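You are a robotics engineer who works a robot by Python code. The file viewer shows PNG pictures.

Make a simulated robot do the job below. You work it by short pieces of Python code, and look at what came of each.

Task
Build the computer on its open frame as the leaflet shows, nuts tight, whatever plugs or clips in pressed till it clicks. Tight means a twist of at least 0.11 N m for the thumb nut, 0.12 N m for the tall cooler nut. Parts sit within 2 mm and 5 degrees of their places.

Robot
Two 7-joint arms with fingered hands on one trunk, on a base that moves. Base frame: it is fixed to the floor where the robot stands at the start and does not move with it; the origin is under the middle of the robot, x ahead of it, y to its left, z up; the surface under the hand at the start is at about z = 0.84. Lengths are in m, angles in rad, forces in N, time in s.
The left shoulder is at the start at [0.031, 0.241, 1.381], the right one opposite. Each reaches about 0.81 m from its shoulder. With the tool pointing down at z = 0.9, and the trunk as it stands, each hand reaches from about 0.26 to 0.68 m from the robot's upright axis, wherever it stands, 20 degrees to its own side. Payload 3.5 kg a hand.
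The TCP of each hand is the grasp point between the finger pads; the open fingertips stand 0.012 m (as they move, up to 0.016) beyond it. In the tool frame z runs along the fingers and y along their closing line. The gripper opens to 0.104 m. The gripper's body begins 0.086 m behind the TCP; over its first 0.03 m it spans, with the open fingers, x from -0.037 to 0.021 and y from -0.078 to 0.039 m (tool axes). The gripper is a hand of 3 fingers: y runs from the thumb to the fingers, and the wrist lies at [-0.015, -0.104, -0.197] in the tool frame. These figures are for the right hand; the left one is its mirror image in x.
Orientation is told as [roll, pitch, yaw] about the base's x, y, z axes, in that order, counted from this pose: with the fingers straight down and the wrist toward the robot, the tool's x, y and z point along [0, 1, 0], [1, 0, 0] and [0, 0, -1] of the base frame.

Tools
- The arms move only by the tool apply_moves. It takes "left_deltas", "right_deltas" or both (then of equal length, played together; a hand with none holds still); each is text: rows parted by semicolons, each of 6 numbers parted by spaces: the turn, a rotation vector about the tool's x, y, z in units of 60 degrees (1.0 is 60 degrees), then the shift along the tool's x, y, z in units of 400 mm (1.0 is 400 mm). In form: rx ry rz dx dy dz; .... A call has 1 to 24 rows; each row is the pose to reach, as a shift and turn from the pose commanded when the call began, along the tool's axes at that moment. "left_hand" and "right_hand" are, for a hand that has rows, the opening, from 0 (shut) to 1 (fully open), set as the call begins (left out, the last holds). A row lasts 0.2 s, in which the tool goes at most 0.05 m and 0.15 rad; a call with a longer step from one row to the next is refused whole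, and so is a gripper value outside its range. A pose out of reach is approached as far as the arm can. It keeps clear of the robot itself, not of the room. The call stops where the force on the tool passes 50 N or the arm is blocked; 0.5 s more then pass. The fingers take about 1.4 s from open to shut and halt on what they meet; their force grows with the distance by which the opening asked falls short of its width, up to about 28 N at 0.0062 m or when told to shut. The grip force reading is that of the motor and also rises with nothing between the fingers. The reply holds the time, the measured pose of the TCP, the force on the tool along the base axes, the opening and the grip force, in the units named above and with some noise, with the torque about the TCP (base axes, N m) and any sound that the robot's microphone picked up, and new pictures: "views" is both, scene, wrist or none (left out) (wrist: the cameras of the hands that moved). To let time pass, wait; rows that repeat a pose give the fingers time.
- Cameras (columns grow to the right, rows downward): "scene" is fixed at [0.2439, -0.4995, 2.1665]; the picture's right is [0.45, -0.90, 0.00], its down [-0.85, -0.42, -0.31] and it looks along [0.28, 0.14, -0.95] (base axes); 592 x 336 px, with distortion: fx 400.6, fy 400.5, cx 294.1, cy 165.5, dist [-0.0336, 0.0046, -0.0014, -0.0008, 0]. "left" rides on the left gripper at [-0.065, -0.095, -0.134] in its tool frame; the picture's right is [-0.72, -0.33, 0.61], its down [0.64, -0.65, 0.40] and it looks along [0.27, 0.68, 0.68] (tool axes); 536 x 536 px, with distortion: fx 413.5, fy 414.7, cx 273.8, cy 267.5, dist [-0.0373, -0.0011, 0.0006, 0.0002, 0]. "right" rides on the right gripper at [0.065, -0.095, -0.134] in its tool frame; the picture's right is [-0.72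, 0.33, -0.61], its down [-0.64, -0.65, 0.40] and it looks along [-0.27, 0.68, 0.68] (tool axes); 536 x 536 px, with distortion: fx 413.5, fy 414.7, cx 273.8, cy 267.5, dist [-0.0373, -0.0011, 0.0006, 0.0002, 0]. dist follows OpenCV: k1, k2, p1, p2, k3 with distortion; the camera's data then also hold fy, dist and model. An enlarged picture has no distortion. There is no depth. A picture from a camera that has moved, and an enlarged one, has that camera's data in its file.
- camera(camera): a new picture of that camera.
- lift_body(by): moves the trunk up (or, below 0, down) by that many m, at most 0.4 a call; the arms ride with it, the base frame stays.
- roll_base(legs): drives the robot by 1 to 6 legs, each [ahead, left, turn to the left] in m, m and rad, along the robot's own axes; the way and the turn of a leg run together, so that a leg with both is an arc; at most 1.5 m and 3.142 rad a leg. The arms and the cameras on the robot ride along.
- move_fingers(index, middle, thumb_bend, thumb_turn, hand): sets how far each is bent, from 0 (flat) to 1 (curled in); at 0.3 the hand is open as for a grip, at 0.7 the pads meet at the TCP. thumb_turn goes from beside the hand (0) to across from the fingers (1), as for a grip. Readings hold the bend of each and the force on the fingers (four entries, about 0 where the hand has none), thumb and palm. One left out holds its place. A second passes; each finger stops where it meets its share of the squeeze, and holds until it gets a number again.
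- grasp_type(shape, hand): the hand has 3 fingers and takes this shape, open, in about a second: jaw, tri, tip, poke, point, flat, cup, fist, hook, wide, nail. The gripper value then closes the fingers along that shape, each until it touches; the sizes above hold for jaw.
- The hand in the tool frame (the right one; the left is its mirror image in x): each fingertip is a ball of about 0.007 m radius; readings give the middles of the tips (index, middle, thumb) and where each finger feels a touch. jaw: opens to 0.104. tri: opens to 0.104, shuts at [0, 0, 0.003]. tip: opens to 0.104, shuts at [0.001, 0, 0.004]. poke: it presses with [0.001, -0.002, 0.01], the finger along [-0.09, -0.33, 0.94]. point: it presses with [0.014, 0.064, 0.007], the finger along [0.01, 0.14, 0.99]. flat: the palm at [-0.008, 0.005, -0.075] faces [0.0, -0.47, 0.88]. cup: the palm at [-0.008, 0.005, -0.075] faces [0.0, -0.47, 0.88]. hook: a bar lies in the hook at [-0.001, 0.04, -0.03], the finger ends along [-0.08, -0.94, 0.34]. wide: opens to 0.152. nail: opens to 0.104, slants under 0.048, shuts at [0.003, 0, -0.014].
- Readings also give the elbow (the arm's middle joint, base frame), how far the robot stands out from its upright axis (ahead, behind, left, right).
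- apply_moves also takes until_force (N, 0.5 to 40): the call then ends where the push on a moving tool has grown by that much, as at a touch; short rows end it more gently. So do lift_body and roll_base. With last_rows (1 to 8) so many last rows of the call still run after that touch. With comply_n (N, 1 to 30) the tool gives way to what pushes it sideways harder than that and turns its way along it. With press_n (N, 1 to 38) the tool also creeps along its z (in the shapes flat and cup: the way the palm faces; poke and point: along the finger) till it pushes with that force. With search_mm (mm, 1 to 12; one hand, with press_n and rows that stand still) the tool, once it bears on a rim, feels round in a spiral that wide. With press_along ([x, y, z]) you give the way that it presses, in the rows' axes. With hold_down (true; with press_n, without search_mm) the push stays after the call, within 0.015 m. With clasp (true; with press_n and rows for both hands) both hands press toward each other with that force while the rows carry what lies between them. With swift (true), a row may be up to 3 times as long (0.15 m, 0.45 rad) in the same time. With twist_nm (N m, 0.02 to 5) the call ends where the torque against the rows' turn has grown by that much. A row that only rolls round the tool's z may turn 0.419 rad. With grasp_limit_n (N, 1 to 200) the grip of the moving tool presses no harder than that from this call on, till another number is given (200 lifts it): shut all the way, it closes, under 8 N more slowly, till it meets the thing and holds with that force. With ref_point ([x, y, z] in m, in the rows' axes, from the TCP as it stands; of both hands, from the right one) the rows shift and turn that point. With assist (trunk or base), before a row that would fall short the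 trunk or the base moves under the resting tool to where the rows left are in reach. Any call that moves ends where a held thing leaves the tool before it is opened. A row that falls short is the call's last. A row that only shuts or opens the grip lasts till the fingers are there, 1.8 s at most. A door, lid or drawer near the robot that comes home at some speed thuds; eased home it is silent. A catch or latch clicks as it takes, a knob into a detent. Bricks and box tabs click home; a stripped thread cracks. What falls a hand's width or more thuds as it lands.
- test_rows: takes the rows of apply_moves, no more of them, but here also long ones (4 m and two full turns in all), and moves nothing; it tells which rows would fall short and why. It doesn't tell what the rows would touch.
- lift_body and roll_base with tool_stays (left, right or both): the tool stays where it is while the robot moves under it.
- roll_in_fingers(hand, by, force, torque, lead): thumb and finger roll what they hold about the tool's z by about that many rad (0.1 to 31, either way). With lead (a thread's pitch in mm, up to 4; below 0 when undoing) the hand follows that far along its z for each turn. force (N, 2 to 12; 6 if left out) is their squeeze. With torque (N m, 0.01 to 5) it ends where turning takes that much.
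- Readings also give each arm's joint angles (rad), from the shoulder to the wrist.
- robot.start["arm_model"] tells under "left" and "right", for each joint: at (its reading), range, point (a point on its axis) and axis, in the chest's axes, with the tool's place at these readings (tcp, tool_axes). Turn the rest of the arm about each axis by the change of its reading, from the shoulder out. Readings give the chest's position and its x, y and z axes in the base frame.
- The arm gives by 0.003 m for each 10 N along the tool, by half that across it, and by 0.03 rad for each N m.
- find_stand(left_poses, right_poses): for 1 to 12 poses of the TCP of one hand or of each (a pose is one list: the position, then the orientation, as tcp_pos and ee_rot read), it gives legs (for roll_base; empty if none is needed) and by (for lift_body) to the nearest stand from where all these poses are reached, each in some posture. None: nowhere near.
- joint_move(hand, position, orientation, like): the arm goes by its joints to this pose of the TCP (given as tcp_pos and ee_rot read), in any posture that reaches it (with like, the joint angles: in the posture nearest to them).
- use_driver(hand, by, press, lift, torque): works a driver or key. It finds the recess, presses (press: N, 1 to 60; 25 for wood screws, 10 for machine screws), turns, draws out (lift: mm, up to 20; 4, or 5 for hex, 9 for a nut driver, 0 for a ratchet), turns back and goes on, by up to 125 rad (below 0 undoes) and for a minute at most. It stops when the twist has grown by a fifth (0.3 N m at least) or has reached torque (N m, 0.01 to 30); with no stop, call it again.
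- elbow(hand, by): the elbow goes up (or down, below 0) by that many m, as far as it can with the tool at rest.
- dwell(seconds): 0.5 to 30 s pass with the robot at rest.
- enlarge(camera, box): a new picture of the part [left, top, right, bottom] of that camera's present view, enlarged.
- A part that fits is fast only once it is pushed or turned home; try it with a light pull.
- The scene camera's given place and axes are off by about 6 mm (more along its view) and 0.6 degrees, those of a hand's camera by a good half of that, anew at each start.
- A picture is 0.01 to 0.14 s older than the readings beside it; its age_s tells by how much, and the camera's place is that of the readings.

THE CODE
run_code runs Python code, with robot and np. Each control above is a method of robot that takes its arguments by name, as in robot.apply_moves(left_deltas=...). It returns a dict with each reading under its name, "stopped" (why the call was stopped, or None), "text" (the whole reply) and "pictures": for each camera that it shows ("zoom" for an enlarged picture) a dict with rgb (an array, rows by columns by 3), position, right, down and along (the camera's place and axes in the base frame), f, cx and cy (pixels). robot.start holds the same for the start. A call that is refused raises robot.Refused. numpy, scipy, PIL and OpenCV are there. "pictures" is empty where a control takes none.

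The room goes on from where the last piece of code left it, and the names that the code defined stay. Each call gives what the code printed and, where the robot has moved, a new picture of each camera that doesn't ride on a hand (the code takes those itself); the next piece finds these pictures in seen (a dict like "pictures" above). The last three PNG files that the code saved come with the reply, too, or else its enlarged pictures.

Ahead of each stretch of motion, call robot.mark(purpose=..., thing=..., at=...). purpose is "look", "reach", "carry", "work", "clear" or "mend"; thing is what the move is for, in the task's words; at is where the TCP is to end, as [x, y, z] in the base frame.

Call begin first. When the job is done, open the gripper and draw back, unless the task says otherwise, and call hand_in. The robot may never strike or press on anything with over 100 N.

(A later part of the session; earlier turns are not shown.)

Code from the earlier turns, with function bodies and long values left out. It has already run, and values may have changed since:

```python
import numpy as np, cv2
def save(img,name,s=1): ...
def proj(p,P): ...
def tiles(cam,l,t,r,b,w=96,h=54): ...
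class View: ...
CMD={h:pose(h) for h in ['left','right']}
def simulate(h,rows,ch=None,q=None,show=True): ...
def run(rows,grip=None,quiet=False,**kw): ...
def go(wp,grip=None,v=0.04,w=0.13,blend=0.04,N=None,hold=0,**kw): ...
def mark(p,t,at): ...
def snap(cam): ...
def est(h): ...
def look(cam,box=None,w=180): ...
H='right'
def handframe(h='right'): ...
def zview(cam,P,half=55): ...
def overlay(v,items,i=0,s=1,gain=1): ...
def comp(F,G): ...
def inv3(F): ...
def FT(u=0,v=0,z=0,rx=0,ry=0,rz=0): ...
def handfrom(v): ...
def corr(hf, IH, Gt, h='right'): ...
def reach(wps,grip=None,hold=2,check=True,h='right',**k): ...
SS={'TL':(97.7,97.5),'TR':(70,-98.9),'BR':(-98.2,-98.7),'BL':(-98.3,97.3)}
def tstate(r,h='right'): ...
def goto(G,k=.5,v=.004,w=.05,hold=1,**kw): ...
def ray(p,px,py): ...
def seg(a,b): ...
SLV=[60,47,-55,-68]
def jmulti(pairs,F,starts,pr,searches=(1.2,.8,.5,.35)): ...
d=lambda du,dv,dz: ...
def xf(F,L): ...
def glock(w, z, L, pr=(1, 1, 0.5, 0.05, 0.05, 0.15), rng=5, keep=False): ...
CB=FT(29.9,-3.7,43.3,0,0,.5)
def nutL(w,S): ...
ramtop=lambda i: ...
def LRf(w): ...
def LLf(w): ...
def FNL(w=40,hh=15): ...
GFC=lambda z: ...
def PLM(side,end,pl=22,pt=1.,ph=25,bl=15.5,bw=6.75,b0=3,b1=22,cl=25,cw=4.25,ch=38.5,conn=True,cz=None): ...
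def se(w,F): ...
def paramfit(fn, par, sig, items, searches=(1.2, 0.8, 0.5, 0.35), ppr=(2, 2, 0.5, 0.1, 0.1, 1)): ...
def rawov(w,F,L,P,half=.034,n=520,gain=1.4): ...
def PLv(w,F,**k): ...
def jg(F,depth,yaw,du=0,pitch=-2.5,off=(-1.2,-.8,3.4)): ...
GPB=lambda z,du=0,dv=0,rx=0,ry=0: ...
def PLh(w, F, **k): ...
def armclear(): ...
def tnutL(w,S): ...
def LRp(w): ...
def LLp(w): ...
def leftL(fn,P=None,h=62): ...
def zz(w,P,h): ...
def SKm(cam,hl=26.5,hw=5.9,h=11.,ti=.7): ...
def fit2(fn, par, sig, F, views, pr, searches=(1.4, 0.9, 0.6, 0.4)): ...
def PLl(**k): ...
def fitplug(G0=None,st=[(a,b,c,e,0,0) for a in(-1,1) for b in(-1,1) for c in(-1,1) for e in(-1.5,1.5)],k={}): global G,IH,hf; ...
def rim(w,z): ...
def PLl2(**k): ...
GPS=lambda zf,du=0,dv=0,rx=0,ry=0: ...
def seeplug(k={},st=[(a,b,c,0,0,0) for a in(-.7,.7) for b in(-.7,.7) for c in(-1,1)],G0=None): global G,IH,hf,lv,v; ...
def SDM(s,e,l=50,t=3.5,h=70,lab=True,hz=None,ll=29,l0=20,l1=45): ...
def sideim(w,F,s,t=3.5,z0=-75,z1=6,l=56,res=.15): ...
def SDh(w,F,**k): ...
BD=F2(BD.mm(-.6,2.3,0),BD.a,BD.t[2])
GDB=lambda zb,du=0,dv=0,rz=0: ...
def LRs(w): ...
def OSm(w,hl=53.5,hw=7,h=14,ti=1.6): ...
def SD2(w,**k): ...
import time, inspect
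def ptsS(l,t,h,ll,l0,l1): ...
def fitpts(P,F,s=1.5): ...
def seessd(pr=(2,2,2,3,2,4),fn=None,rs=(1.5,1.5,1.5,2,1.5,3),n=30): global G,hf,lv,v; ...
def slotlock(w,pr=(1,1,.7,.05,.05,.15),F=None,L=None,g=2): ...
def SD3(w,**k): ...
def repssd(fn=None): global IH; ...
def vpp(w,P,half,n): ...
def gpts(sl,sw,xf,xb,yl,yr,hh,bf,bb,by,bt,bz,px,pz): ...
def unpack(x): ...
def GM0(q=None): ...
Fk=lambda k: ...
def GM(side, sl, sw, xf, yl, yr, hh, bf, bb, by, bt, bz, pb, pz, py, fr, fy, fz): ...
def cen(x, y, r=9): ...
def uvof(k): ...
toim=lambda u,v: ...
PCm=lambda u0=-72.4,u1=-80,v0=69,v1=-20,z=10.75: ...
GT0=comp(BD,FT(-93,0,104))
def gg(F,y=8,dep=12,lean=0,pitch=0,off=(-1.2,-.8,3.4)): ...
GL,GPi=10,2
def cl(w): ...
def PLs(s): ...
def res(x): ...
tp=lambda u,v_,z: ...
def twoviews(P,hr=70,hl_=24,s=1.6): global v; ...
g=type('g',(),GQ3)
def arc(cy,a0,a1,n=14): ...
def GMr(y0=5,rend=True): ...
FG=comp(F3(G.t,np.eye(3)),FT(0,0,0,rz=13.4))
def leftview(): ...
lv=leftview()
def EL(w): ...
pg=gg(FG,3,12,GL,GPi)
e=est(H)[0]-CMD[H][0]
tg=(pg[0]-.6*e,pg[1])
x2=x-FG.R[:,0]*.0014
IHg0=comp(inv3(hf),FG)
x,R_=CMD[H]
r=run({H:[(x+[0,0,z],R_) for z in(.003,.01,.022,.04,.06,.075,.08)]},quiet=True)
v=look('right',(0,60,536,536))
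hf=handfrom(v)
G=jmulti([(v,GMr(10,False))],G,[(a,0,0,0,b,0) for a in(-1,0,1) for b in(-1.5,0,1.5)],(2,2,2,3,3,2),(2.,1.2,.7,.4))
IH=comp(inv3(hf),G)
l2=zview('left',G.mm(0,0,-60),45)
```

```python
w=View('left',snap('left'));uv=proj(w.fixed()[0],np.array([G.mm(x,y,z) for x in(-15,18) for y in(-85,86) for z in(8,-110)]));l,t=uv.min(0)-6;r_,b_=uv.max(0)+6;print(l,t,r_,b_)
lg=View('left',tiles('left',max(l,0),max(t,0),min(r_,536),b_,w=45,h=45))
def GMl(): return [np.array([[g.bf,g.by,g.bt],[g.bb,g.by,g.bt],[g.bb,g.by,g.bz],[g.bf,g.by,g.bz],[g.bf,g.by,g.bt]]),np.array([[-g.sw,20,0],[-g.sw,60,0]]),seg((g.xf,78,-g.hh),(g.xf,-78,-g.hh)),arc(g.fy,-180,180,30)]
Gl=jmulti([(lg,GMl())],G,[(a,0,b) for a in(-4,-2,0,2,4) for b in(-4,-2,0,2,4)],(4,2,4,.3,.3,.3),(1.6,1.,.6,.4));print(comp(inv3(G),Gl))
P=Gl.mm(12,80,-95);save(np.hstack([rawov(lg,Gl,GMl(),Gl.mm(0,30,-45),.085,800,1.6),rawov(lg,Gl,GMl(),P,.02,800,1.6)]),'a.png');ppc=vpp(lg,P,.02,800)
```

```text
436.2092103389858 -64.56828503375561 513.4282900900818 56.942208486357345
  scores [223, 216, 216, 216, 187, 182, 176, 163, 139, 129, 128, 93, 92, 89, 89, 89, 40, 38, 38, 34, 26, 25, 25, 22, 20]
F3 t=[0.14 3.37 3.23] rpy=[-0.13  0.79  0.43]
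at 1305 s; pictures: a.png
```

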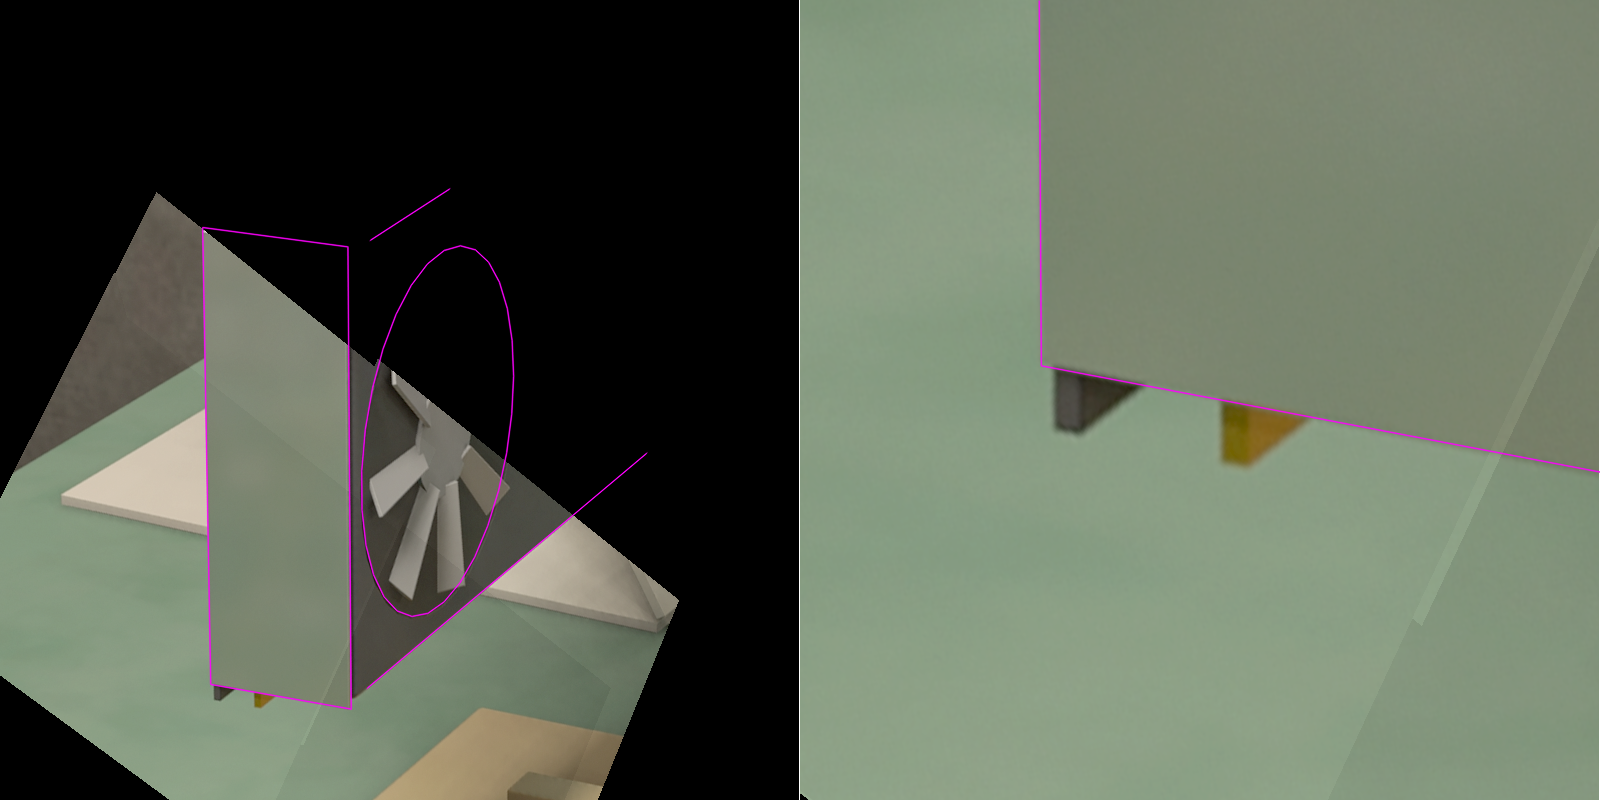

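```python
def onx(px,py,x):
    o,dv=ray(ppc,px,py);o=Gl.inv(o)*1e3;dv=Gl.R.T@dv;return np.round(o+dv*(x-o[0])/dv[0],2)
print('pcb back',onx(256,431,17.6),'front',onx(283,435,16.0));print('conn back',onx(422,462,17.6),'front',onx(449,467,16.0))
```

```text
pcb back [ 17.6   84.89 -95.87] front [ 16.    85.07 -95.73]
conn back [  17.6    66.28 -104.61] front [  16.     66.41 -104.54]
at 1305 s; pictures: none, as the robot has not moved
```

```python
GB=lambda u,v_,z,**k:comp(BD,FT(u,v_,z,**k))
e=est(H)[0]-CMD[H][0];print(e)
wp=[corr(hf,IH,F) for F in[GB(-50,-520,195),GB(-94,-200,195),GB(-94,-30,170),GB(-93.5,0,140),GB(-93,0,127.4)]]
wp=[(p+e*.8,R_) for p,R_ in wp]
r=reach(wp,v=.035,hold=2,quiet=True);tstate(r);print(r['right_fingertips']);armclear()
hf=handframe();G=comp(hf,IH);print(comp(inv3(BD),G))
v=look('right',(0,60,536,536));lv=leftview()
save(np.hstack([overlay(zz(v,G.mm(0,0,-50),235),[(G,GMr(10,False)),(BD,tnutL(v,SS['BL'])+tnutL(v,SS['BR'])+[seg((-110,110,0),(-110,-110,0))])],gain=1.5,s=1.7),overlay(zz(lv,G.mm(0,60,-70),85),[(G,GMl()),(BD,EL(lv)+PCm())],gain=1.6,s=1.7)]),'a.png')
```

```text
[0.0015 0.0021 0.0008]
right rows 21 err 0.0001 margin 0.05 clear 0.028 red row 20 elbow [ 0.357  -0.019   1.0292] q [ 0.24  0.29 -0.04  2.09 -0.1  -1.77  0.92]
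  err right [-2.2  0.4 -1.1  2.1 -0.7 -1.2]
  t 1309.7 None yaw 13.2 T [-0.01, -0.02, -0.01] F [-0.1, -0.1, -3.9] w 0.0259 [9.2, 5.6, 0.0, 0.0, 14.8, 0.0] [[5.4, 16.8, 4.4], [-11.4, 16.6, 4.0], [-0.8, -15.5, 3.2]] {}
[[0.0059, 0.0208, 0.0037], [-0.0107, 0.0205, 0.0039], [-0.0017, -0.0211, 0.0033]]
  arm clear 0.028 red [ 0.24  0.34 -0.08  2.09 -0.06 -1.77  0.98]
F3 t=[-95.97   0.48 125.65] rpy=[ 0.05 -0.15  0.03]
at 1310 s; pictures: scene, a.png
```

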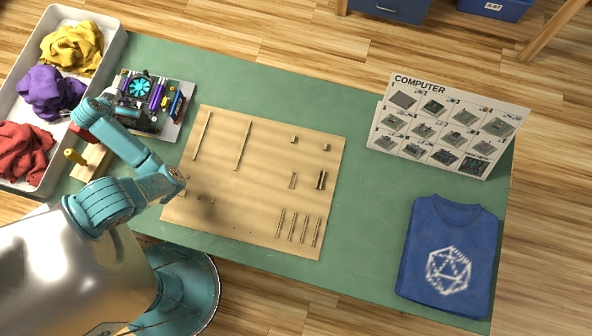

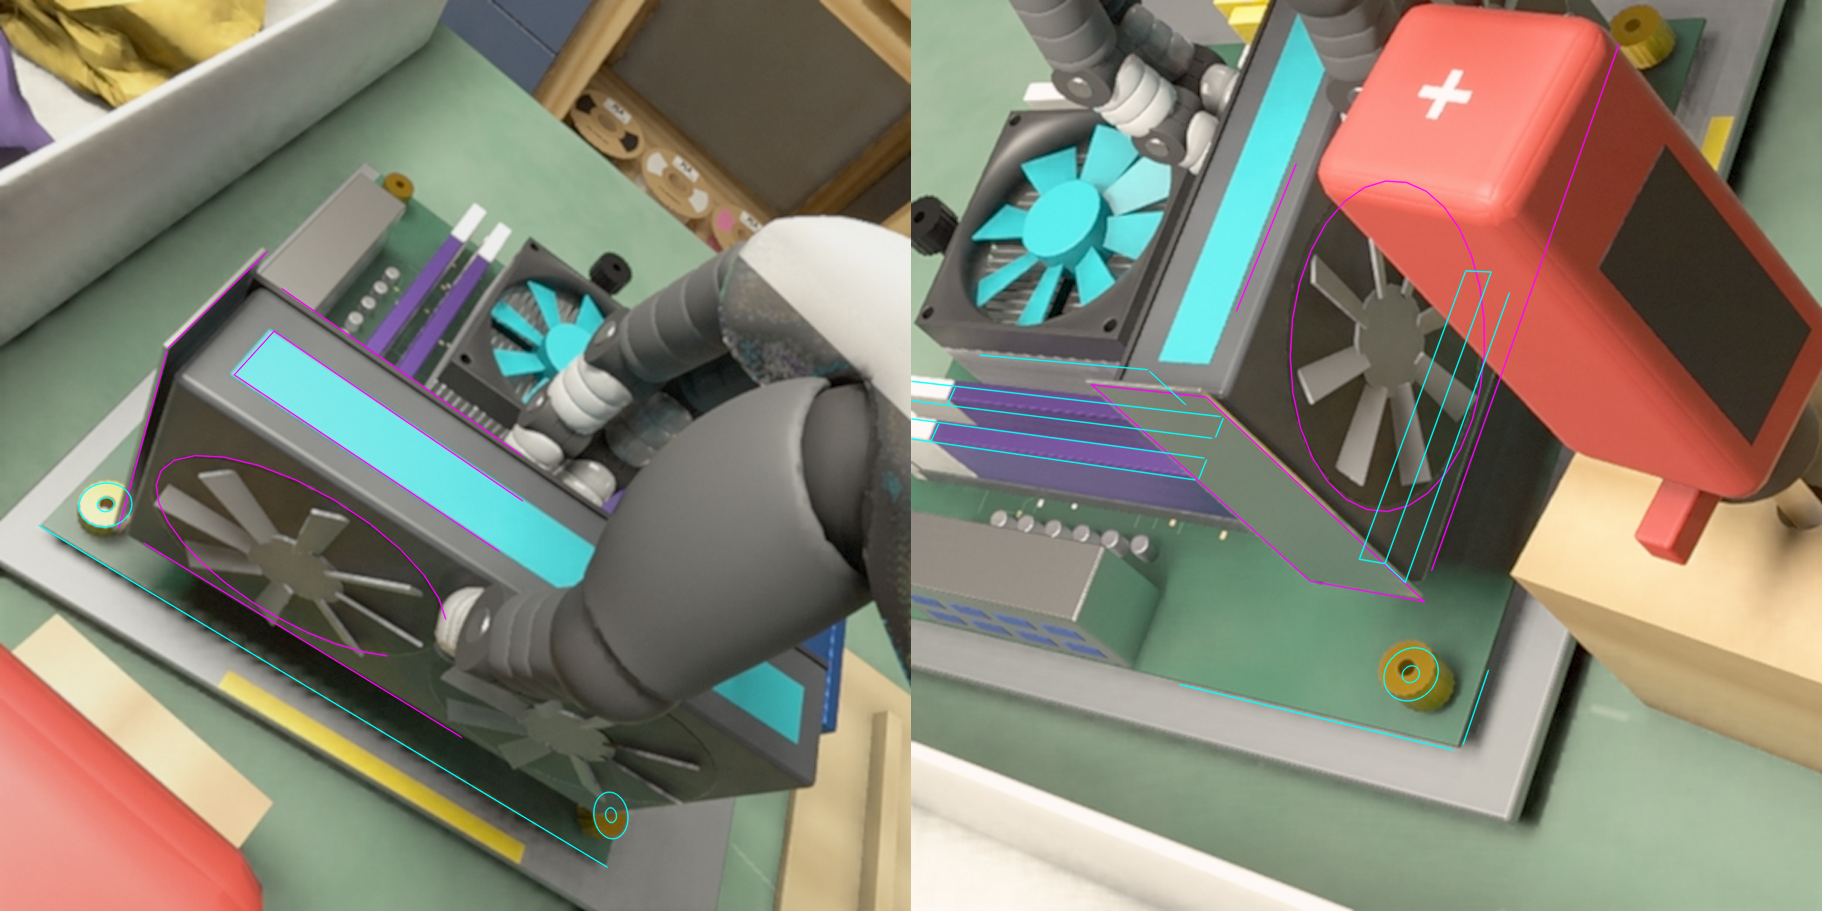

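```python
ramfar=lambda i,u0:[seg((u0,SLV[i]+s*3.4,34.1),(92.5,SLV[i]+s*3.4,34.1)) for s in(-1,1)]+[seg((u,SLV[i]-3,34.1),(u,SLV[i]+3,34.1)) for u in(68.3,93.5)]
def ER(): return tnutL(v,SS['BL'])*2+tnutL(v,SS['TL'])+[seg((-110,108,0),(-110,-108,0)),seg((-108,110,0),(-70,110,0)),seg((-110,-110,0),(-100,-110,0))]+ramfar(0,35)+ramfar(1,35)
def EL2(): return tnutL(lv,SS['BL'])*2+[seg((-108,110,0),(-25,110,0)),seg((-110,108,0),(-110,88,0))]+ramfar(0,25)+ramfar(1,30)+xf(CB,[seg((-15,40,0),(25,40,0))])
def GMl2(): return [np.array([[g.bf,g.by,g.bt],[g.bb,g.by,g.bt],[g.bb,g.by,g.bz],[g.bf,g.by,g.bz],[g.bf,g.by,g.bt]]),np.array([[-g.sw,15,0],[-g.sw,g.sl,0],[g.sw,g.sl,0],[g.sw,-10,0]]),seg((g.pb,78,g.pz),(g.pb,25,g.pz)),arc(g.fy,-100,100,20)]
def GMr2(): return GMr(10,False)+[np.array([[-g.sw,-62,0],[-g.sw,-g.sl,0],[g.sw,-g.sl,0]]),seg((g.xf,-30,-g.hh),(g.xf,-60,-g.hh))]
def repg():
    global IH
    IH=comp(inv3(hf),G);X=comp(inv3(BD),G);print(' on board',X,'\n connector ends (rel. to slot; z above its rim)',[np.round(X.mm(16.8,y,-104.6)*1e3-[-76.2,y,10.75],2).tolist() for y in(66.35,-18)],'\n IH',IH)
    save(np.hstack([overlay(zz(v,G.mm(0,0,-50),235),[(G,GMr2()),(BD,ER())],gain=1.5,s=1.7),overlay(zz(lv,G.mm(0,60,-70),75),[(G,GMl2()),(BD,EL2())],gain=1.6,s=1.7)]),'a.png')
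def seeg(new=True,st=[(0,0,0),(1,0,0),(-1,0,0),(0,1,0),(0,-1,0),(0,0,1.5),(0,0,-1.5)]):
    global v,lv,hf,G
    if new: v=look('right',(0,60,536,536),140);lv=leftview()
    glock(v,zview('right',BD.mm(-60,50,20),235),ER(),pr=(1.5,1.5,1.5,.15,.15,.3),rng=5)
    glock(lv,zview('left',BD.mm(-30,65,20),62),EL2(),pr=(1,1,.5,.05,.05,.15))
    hf=handfrom(v);G=jmulti([(v,GMr2()),(lv,GMl2())],comp(hf,IH),st,(2,2,2,2,2,2),(1.6,1.,.6,.4));repg()
t=time.time();seeg(False);print(time.time()-t)
```

```text
glock right [(0.75, 0.0, 49.8), (-2.0, 0.25, 47.6), (-2.25, -5.0, 34.3)] F3 t=[ 0.67  0.06 -0.35] rpy=[-0.11 -0.26  0.02]
 glock left [(1.5, -1.0, 37.8), (-3.5, -1.0, 25.0), (-5.0, 5.0, 12.2)] F3 t=[ 1.63 -0.96  0.17] rpy=[0.02 0.04 0.14]
  scores [473, 468, 467, 464, 457, 442, 438]
 on board F3 t=[-94.91   0.26 125.09] rpy=[0.47 0.36 0.83] 
 connector ends (rel. to slot; z above its rim) [[-3.55, 1.35, 10.18], [-2.33, 1.36, 9.49]] 
 IH F3 t=[-1.08 -4.57  7.3 ] rpy=[-8.41 -1.63  1.12]
35.73159623146057
at 1310 s; pictures: a.png
```

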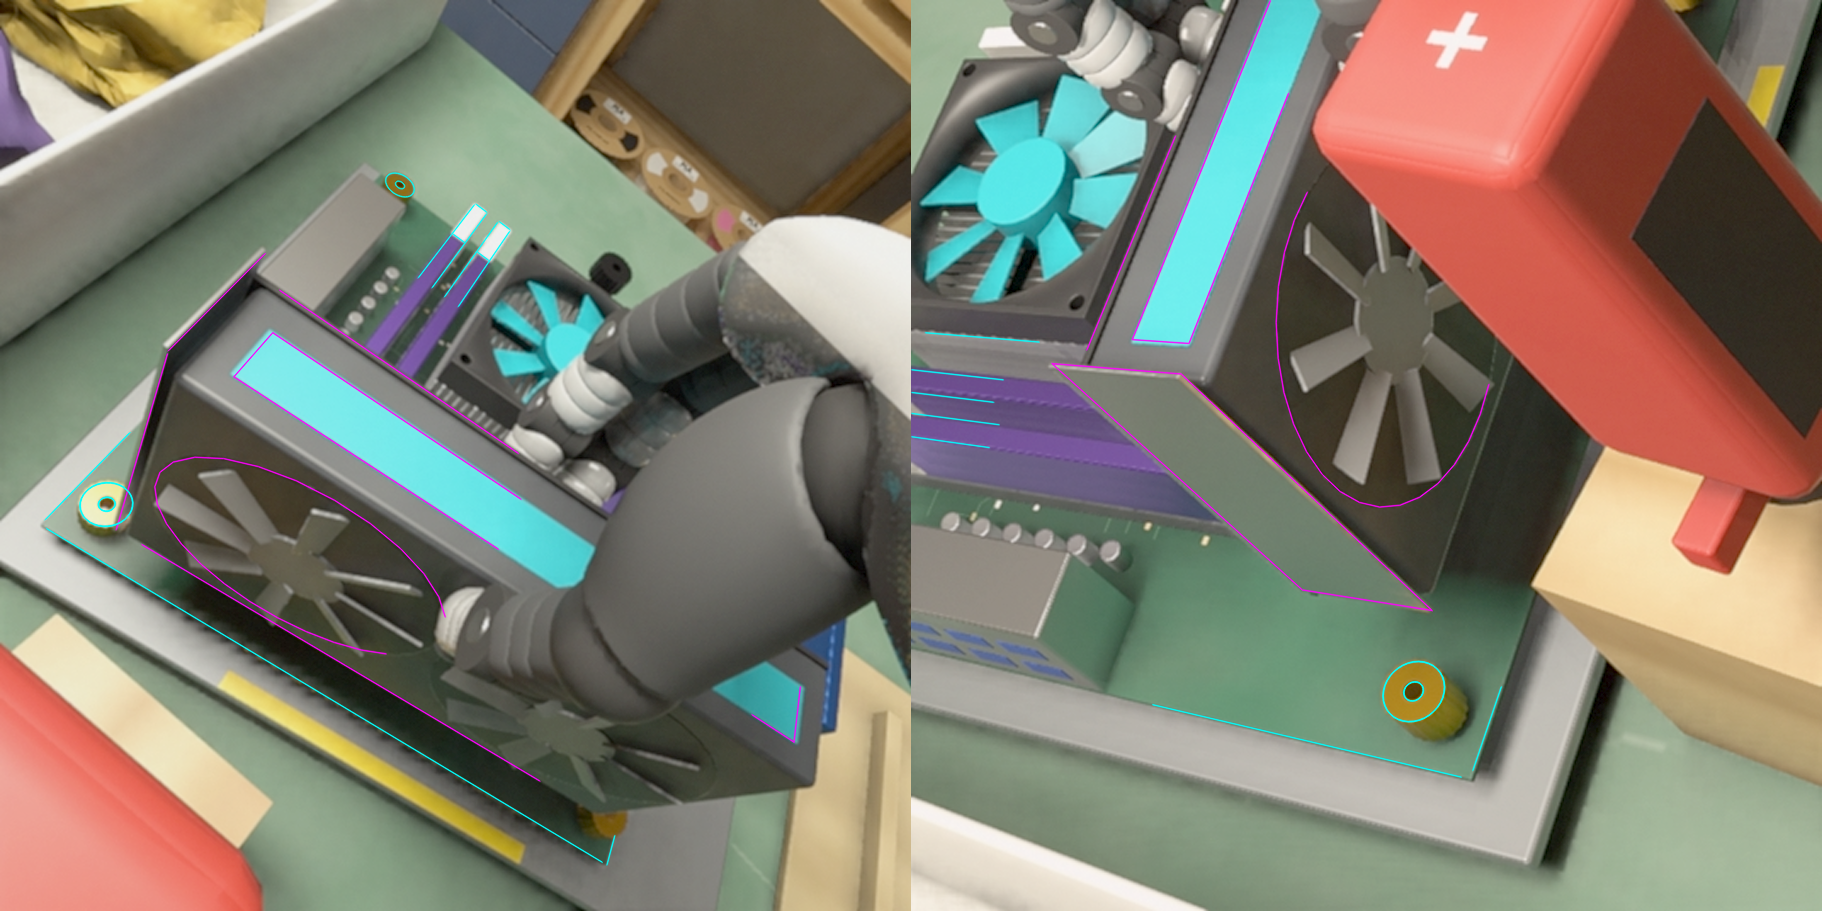

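```python
r=goto(GB(-93,0,10.75+104.6+2.5),k=.3,v=.003,w=.02,hold=2);armclear();print(r['right_fingertips']);seeg()
```

```text
lag [-2.2  0.4 -1.1]
  t 1311.0 None yaw 12.7 T [0.0, 0.01, 0.07] F [-0.1, -0.1, -3.2] w 0.0265 [10.1, 5.4, 0.0, 0.1, 15.4, 0.0] [[5.8, 16.2, 4.5], [-10.8, 15.7, 4.1], [-0.3, -15.2, 3.2]] {}
  arm clear 0.021 red [ 0.24  0.34 -0.09  2.07 -0.08 -1.75  0.98]
[[0.0059, 0.0208, 0.0037], [-0.0107, 0.0205, 0.0039], [-0.0002, -0.0208, 0.0029]]
 glock right [(-2.0, -0.25, 51.6), (-0.5, -0.25, 50.9), (-3.25, -5.0, 37.6)] F3 t=[-1.98 -0.36  0.32] rpy=[-0.01  0.02  0.09]
 glock left [(1.5, -1.0, 38.1), (-3.5, -1.0, 25.1), (-1.5, -1.0, 24.2)] F3 t=[ 1.57 -0.93  0.24] rpy=[0.02 0.04 0.12]
  scores [575, 566, 564, 563, 559, 558, 554]
 on board F3 t=[-91.66   1.59 117.96] rpy=[ 0.03  0.36 -0.42] 
 connector ends (rel. to slot; z above its rim) [[1.17, 1.52, 2.54], [0.56, 1.52, 2.5]] 
 IH F3 t=[-1.65 -4.33  8.57] rpy=[-8.21 -1.46  0.28]
at 1311 s; pictures: scene, a.png
```

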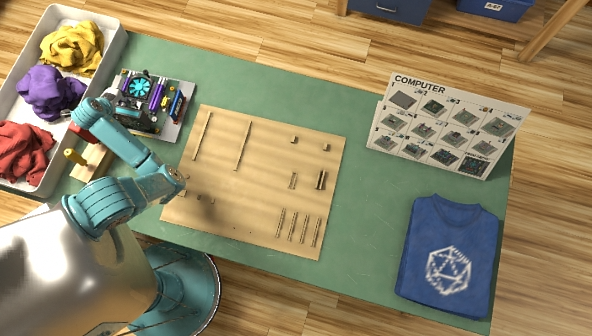

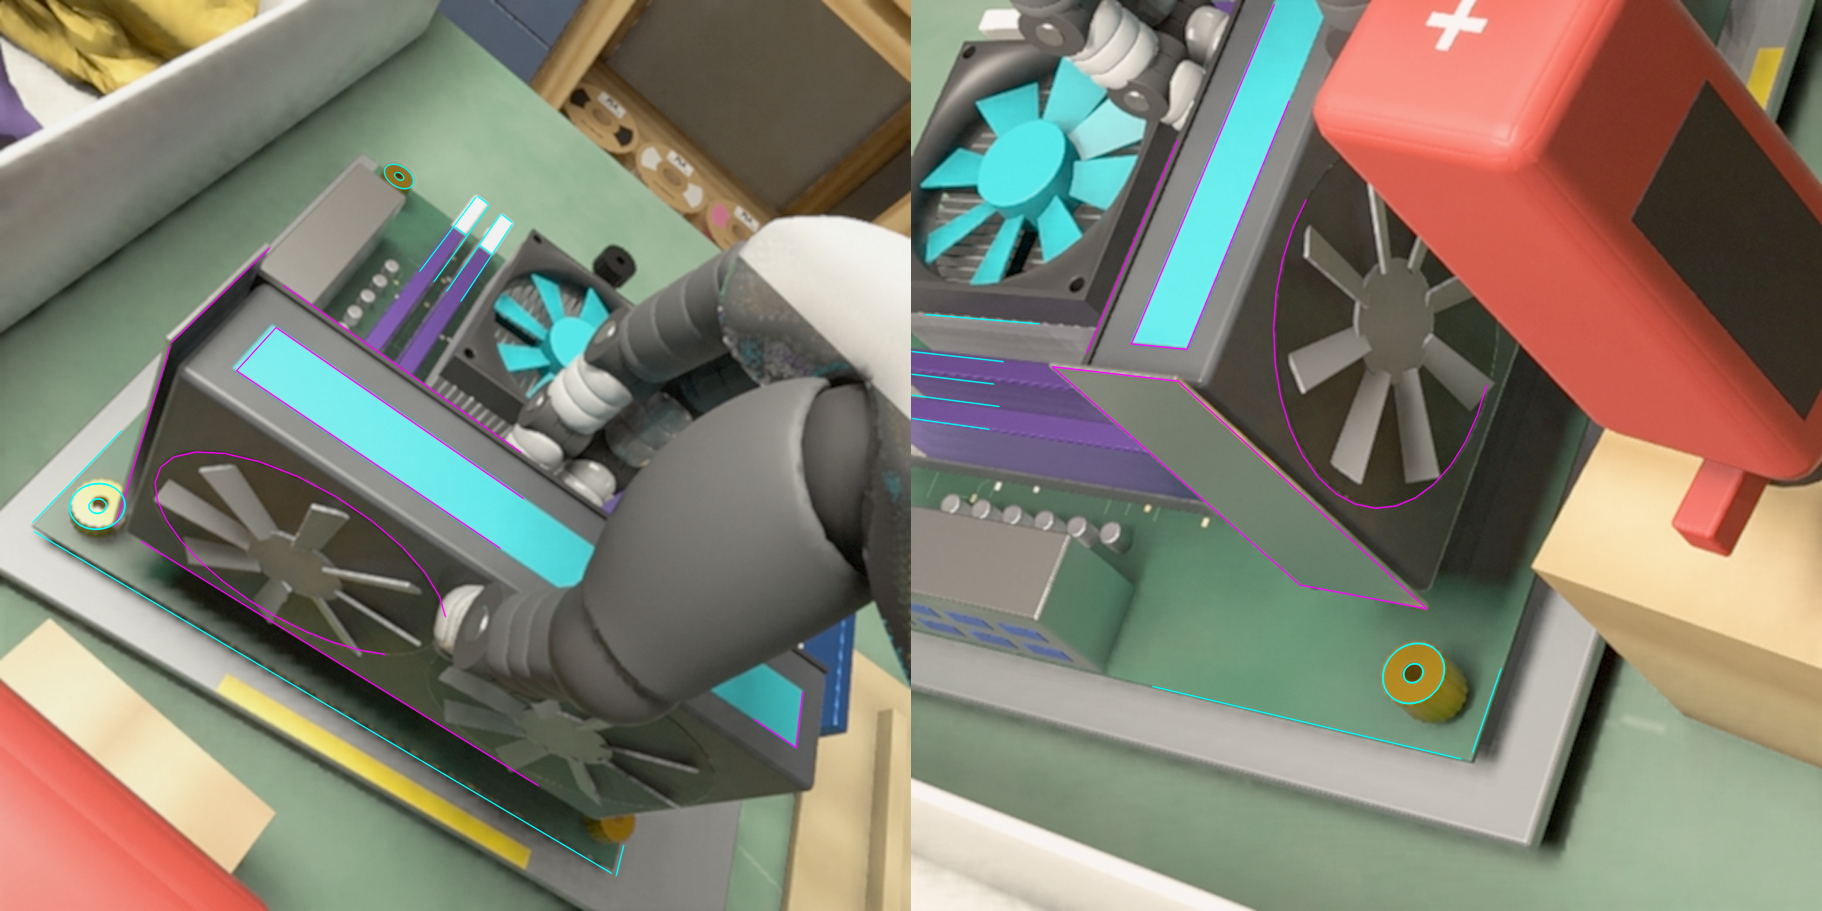

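```python
print(np.round(BD.R.T@(est(H)[0]-CMD[H][0])*1e3,1))
t1=corr(hf,IH,GB(-93,-.2,10.75+104.6+1.6));t2=corr(hf,IH,GB(-93,-.2,10.75+104.6-6))
rows=[t1,t1]+[(t1[0]+(t2[0]-t1[0])*s,t1[1]) for s in np.linspace(0,1,7)[1:]]
r=run({H:rows},quiet=True,until_force=5);tstate(r);print(r['right_fingertips']);armclear();seeg()
```

```text
[-0.5  1.6 -0.3]
  t 1312.9 None yaw 12.8 T [0.03, -0.02, -0.01] F [0.8, -0.1, -3.5] w 0.0265 [10.0, 5.6, 0.0, 0.1, 15.3, 0.0] [[6.4, 16.2, 3.9], [-11.5, 15.7, 4.0], [-0.3, -15.3, 2.8]] {}
[[0.0059, 0.0208, 0.0037], [-0.0107, 0.0205, 0.0039], [-0.0002, -0.0208, 0.0029]]
  arm clear 0.011 red [ 0.21  0.34 -0.09  2.06 -0.09 -1.72  0.99]
 glock right [(-0.25, -0.5, 53.6), (-2.0, -0.5, 49.6), (4.5, -0.5, 36.5)] F3 t=[ 0.25 -0.43 -1.07] rpy=[-0.12 -0.22 -0.04]
 glock left [(1.5, -1.0, 37.8), (-3.75, -0.75, 25.1), (-2.0, -0.75, 24.3)] F3 t=[ 1.62 -0.88  0.24] rpy=[0.03 0.07 0.14]
  scores [464, 461, 451, 449, 436, 435, 429]
 on board F3 t=[-92.49  -0.76 109.82] rpy=[ 0.19 -0.14 -0.31] 
 connector ends (rel. to slot; z above its rim) [[1.12, -0.51, -5.27], [0.66, -0.51, -5.55]] 
 IH F3 t=[-0.98 -4.24  7.23] rpy=[-8.36 -1.68  0.4 ]
at 1313 s; pictures: scene, a.png
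```

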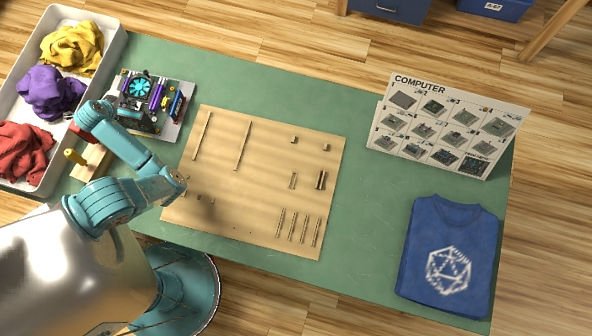

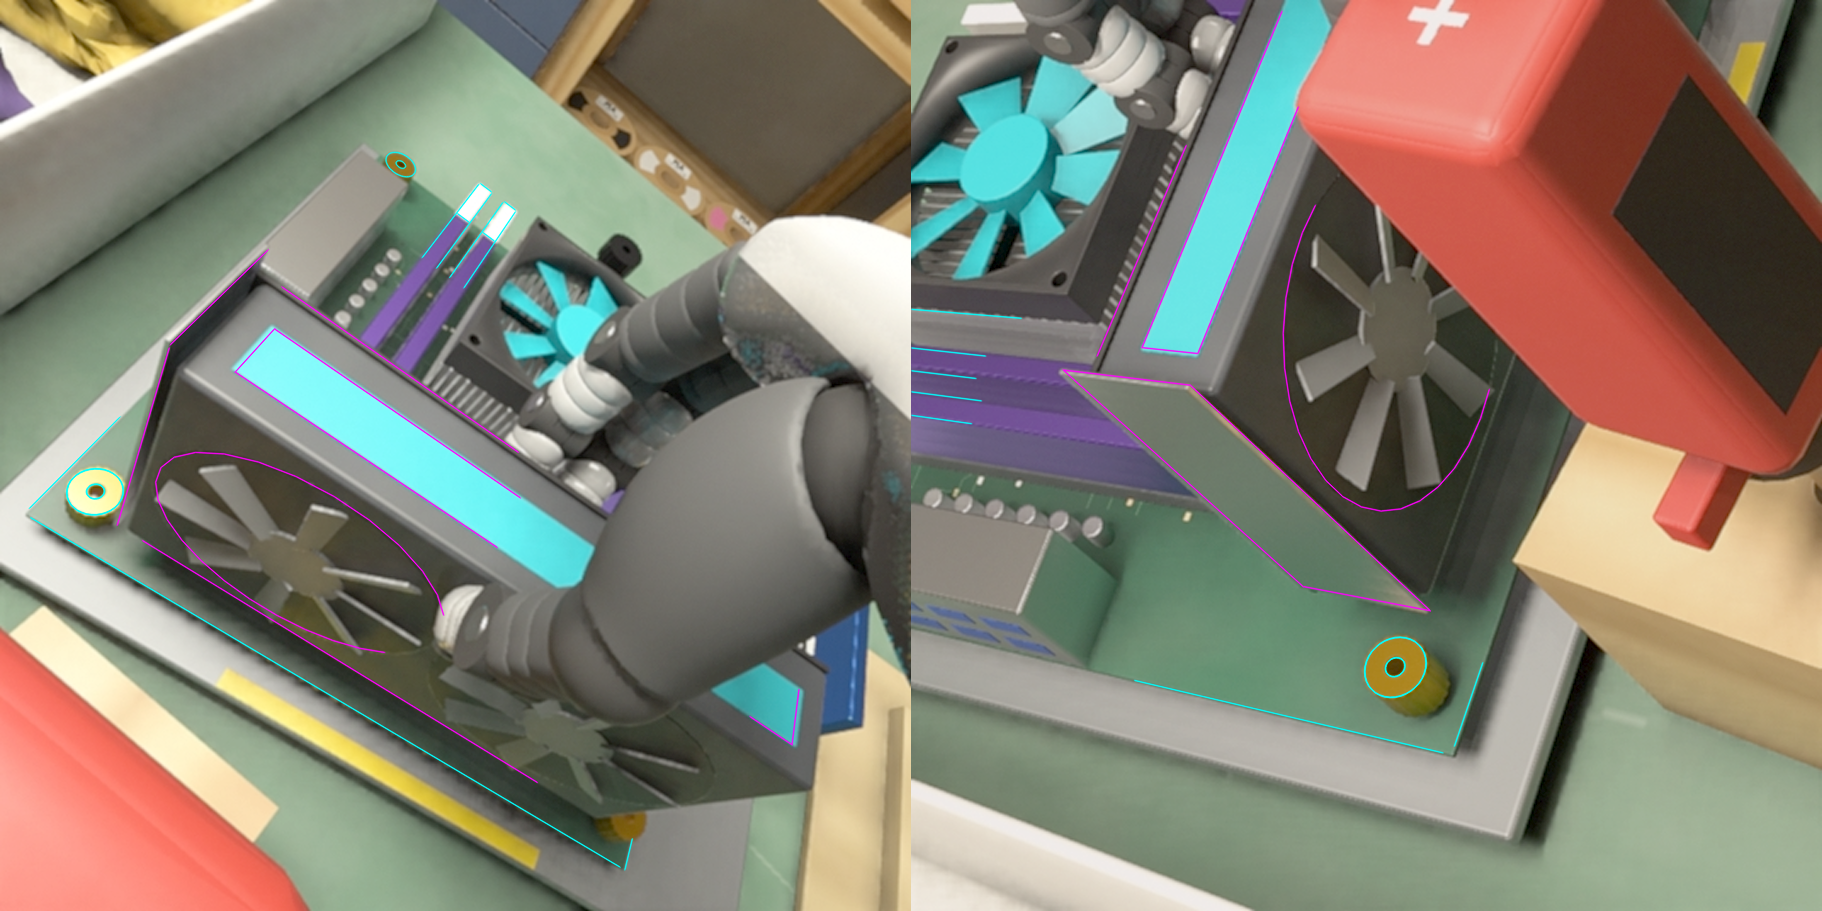

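```python
x,R_=CMD[H];mark('work','graphics card',x+d(0,0,-4))
rows=[(x+d(-.4,.3,0)*min(1,z/2)+d(0,0,-z),R_) for z in(1.2,2.4,3.6,4.8,6,7.2,8.4,9.6)]
r=run({H:rows},quiet=True,until_force=15);tstate(r);print(r['right_fingertips']);armclear();seeg()
s1=zview('scene',np.array([.43,.28,1.08]),30);l2=zview('left',np.array([.42,.28,1.10]),130)
save(np.hstack([overlay(l2,[],gain=1.3,s=1.25),overlay(s1,[],gain=1.2,s=2)[:670]]),'b.png')
```

```text
t 1315.0 None yaw 12.8 T [0.0, -0.04, -0.01] F [3.1, -1.1, 4.9] w 0.0271 [11.6, 6.9, 0.0, 0.1, 16.0, 0.0] [[6.3, 16.4, 3.2], [-10.9, 16.9, 4.1], [0.1, -14.3, 3.8]] {'heard': 'snap'}
[[0.0059, 0.0208, 0.0037], [-0.0107, 0.0205, 0.0039], [-0.0002, -0.0208, 0.0029]]
  arm clear 0.006 red [ 0.2   0.33 -0.09  2.05 -0.1  -1.69  1.  ]
 glock right [(-0.25, 0.0, 55.2), (-2.5, -0.5, 47.7), (3.5, 0.25, 37.9)] F3 t=[-0.02 -0.03 -0.4 ] rpy=[ 0.12 -0.1  -0.  ]
 glock left [(1.5, -1.0, 37.6), (-3.5, -0.75, 25.2), (-2.0, -0.75, 24.4)] F3 t=[ 1.66 -0.84  0.31] rpy=[0.03 0.06 0.15]
  scores [494, 494, 492, 490, 489, 485, 485]
 on board F3 t=[-91.73  -0.28 104.48] rpy=[-0.09  0.   -0.2 ] 
 connector ends (rel. to slot; z above its rim) [[1.49, -0.49, -10.98], [1.21, -0.49, -10.85]] 
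 IH F3 t=[-0.15 -4.27  7.16] rpy=[-8.47 -1.16  0.48]
at 1315 s; pictures: scene, a.png, b.png
```

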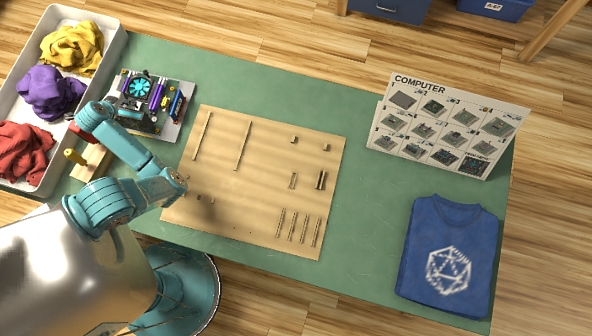

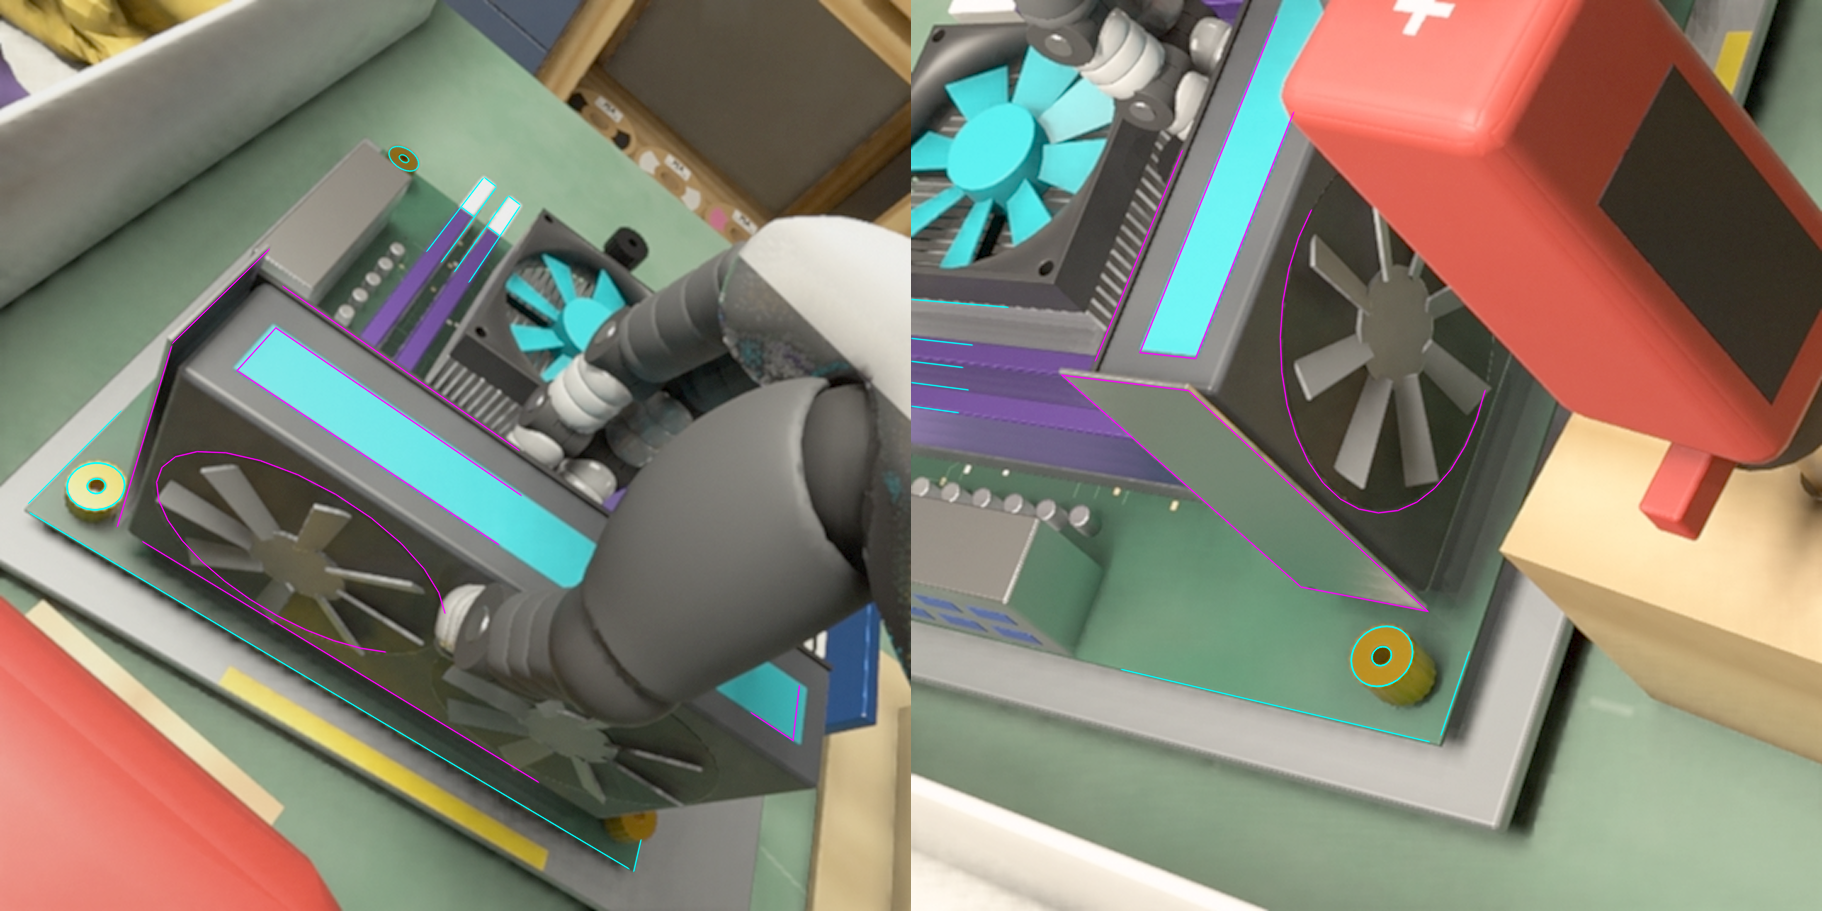

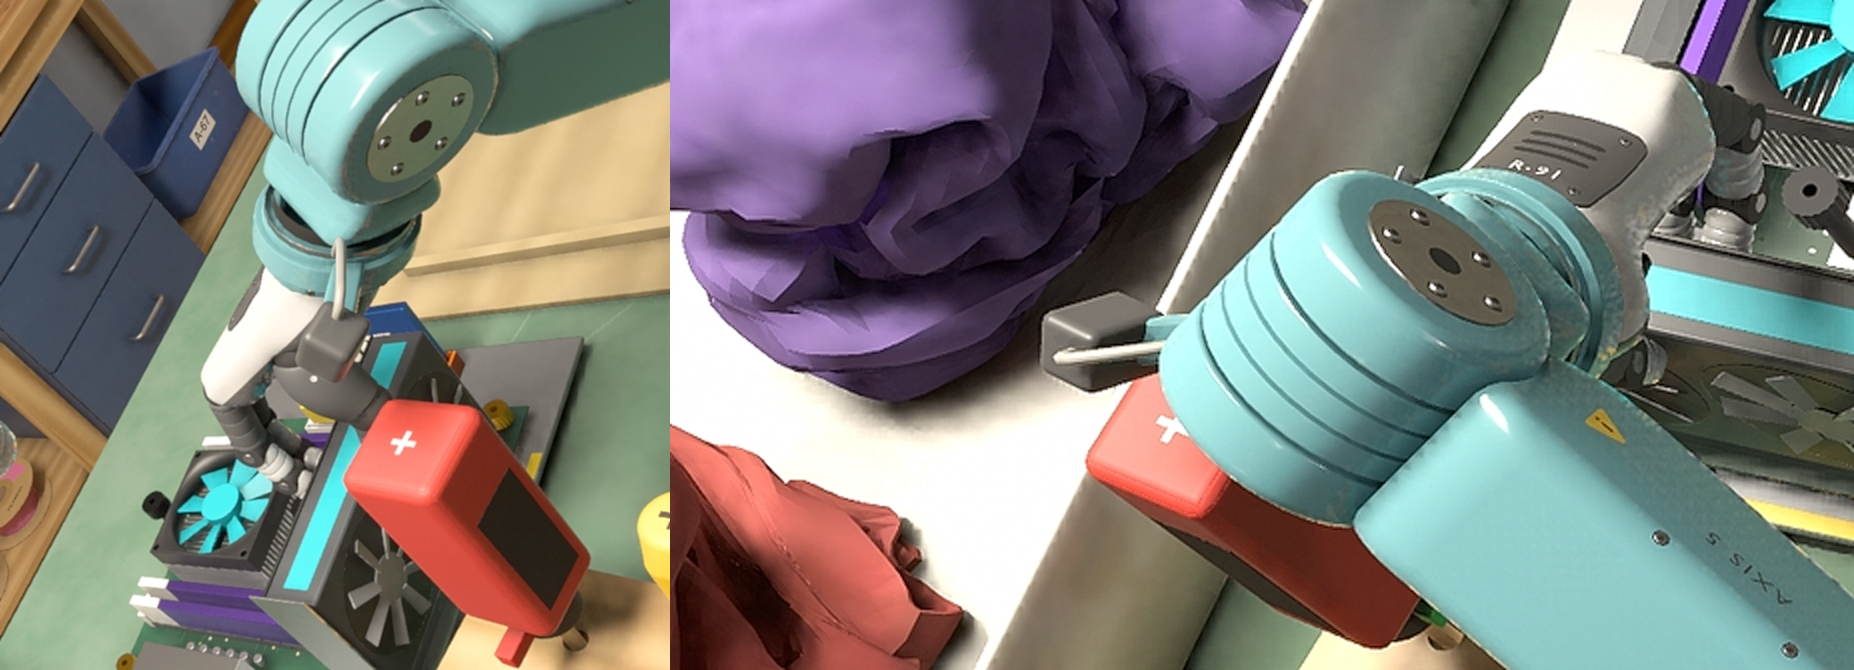

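```python
x,R_=CMD[H];Gseat=G;mark('clear','graphics card',x+d(0,0,45))
rows=[(x+d(.5,0,1.5),R_),(x+d(.8,0,2.5),R_),(x+d(.8,0,2.8),R_),(x+d(.8,0,3),R_)]+[(x+d(.8,0,z),R_) for z in(8,20,35,45)]
simulate(H,rows)
r=run({H:rows},grip={H:.46},quiet=True,grasp_limit_n=200);tstate(r);armclear()
hf=handframe();IH=comp(inv3(hf),Gseat);seeg(st=[(0,0,0),(-1.5,0,0,0,-1),(-3,0,0,0,-2),(1,0,0)])
```

```text
right rows 8 err 0.0000 margin 0.17 clear 0.003 red row 0 elbow [ 0.3739 -0.0173  1.0375] q [ 0.28  0.35 -0.08  2.12 -0.07 -1.83  0.96]
  t 1317.2 None yaw 12.7 T [-0.02, 0.0, 0.01] F [-0.2, 1.6, -0.3] w 0.0479 [0.1, 0.1, 0.1, 0.0, 0.2, 0.1] [] {}
  arm clear 0.044 red [ 0.28  0.34 -0.08  2.12 -0.07 -1.84  0.95]
 glock right [(1.0, 0.5, 52.9), (-0.5, 0.5, 51.4), (-2.0, 0.5, 48.4)] F3 t=[0.68 0.44 0.51] rpy=[-0.06 -0.22  0.07]
 glock left [(1.5, -1.0, 37.9), (-3.75, -1.0, 25.1), (-2.25, -1.0, 24.5)] F3 t=[ 1.52 -0.93  0.3 ] rpy=[0.03 0.08 0.14]
  scores [486, 480, 480, 338]
 on board F3 t=[-92.2   -0.82 105.41] rpy=[ 0.7   0.08 -0.06] 
 connector ends (rel. to slot; z above its rim) [[0.72, 0.43, -9.14], [0.64, 0.44, -10.17]] 
 IH F3 t=[  0.64 -11.32 -32.96] rpy=[-7.81 -1.35  0.65]
at 1317 s; pictures: scene, a.png
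```

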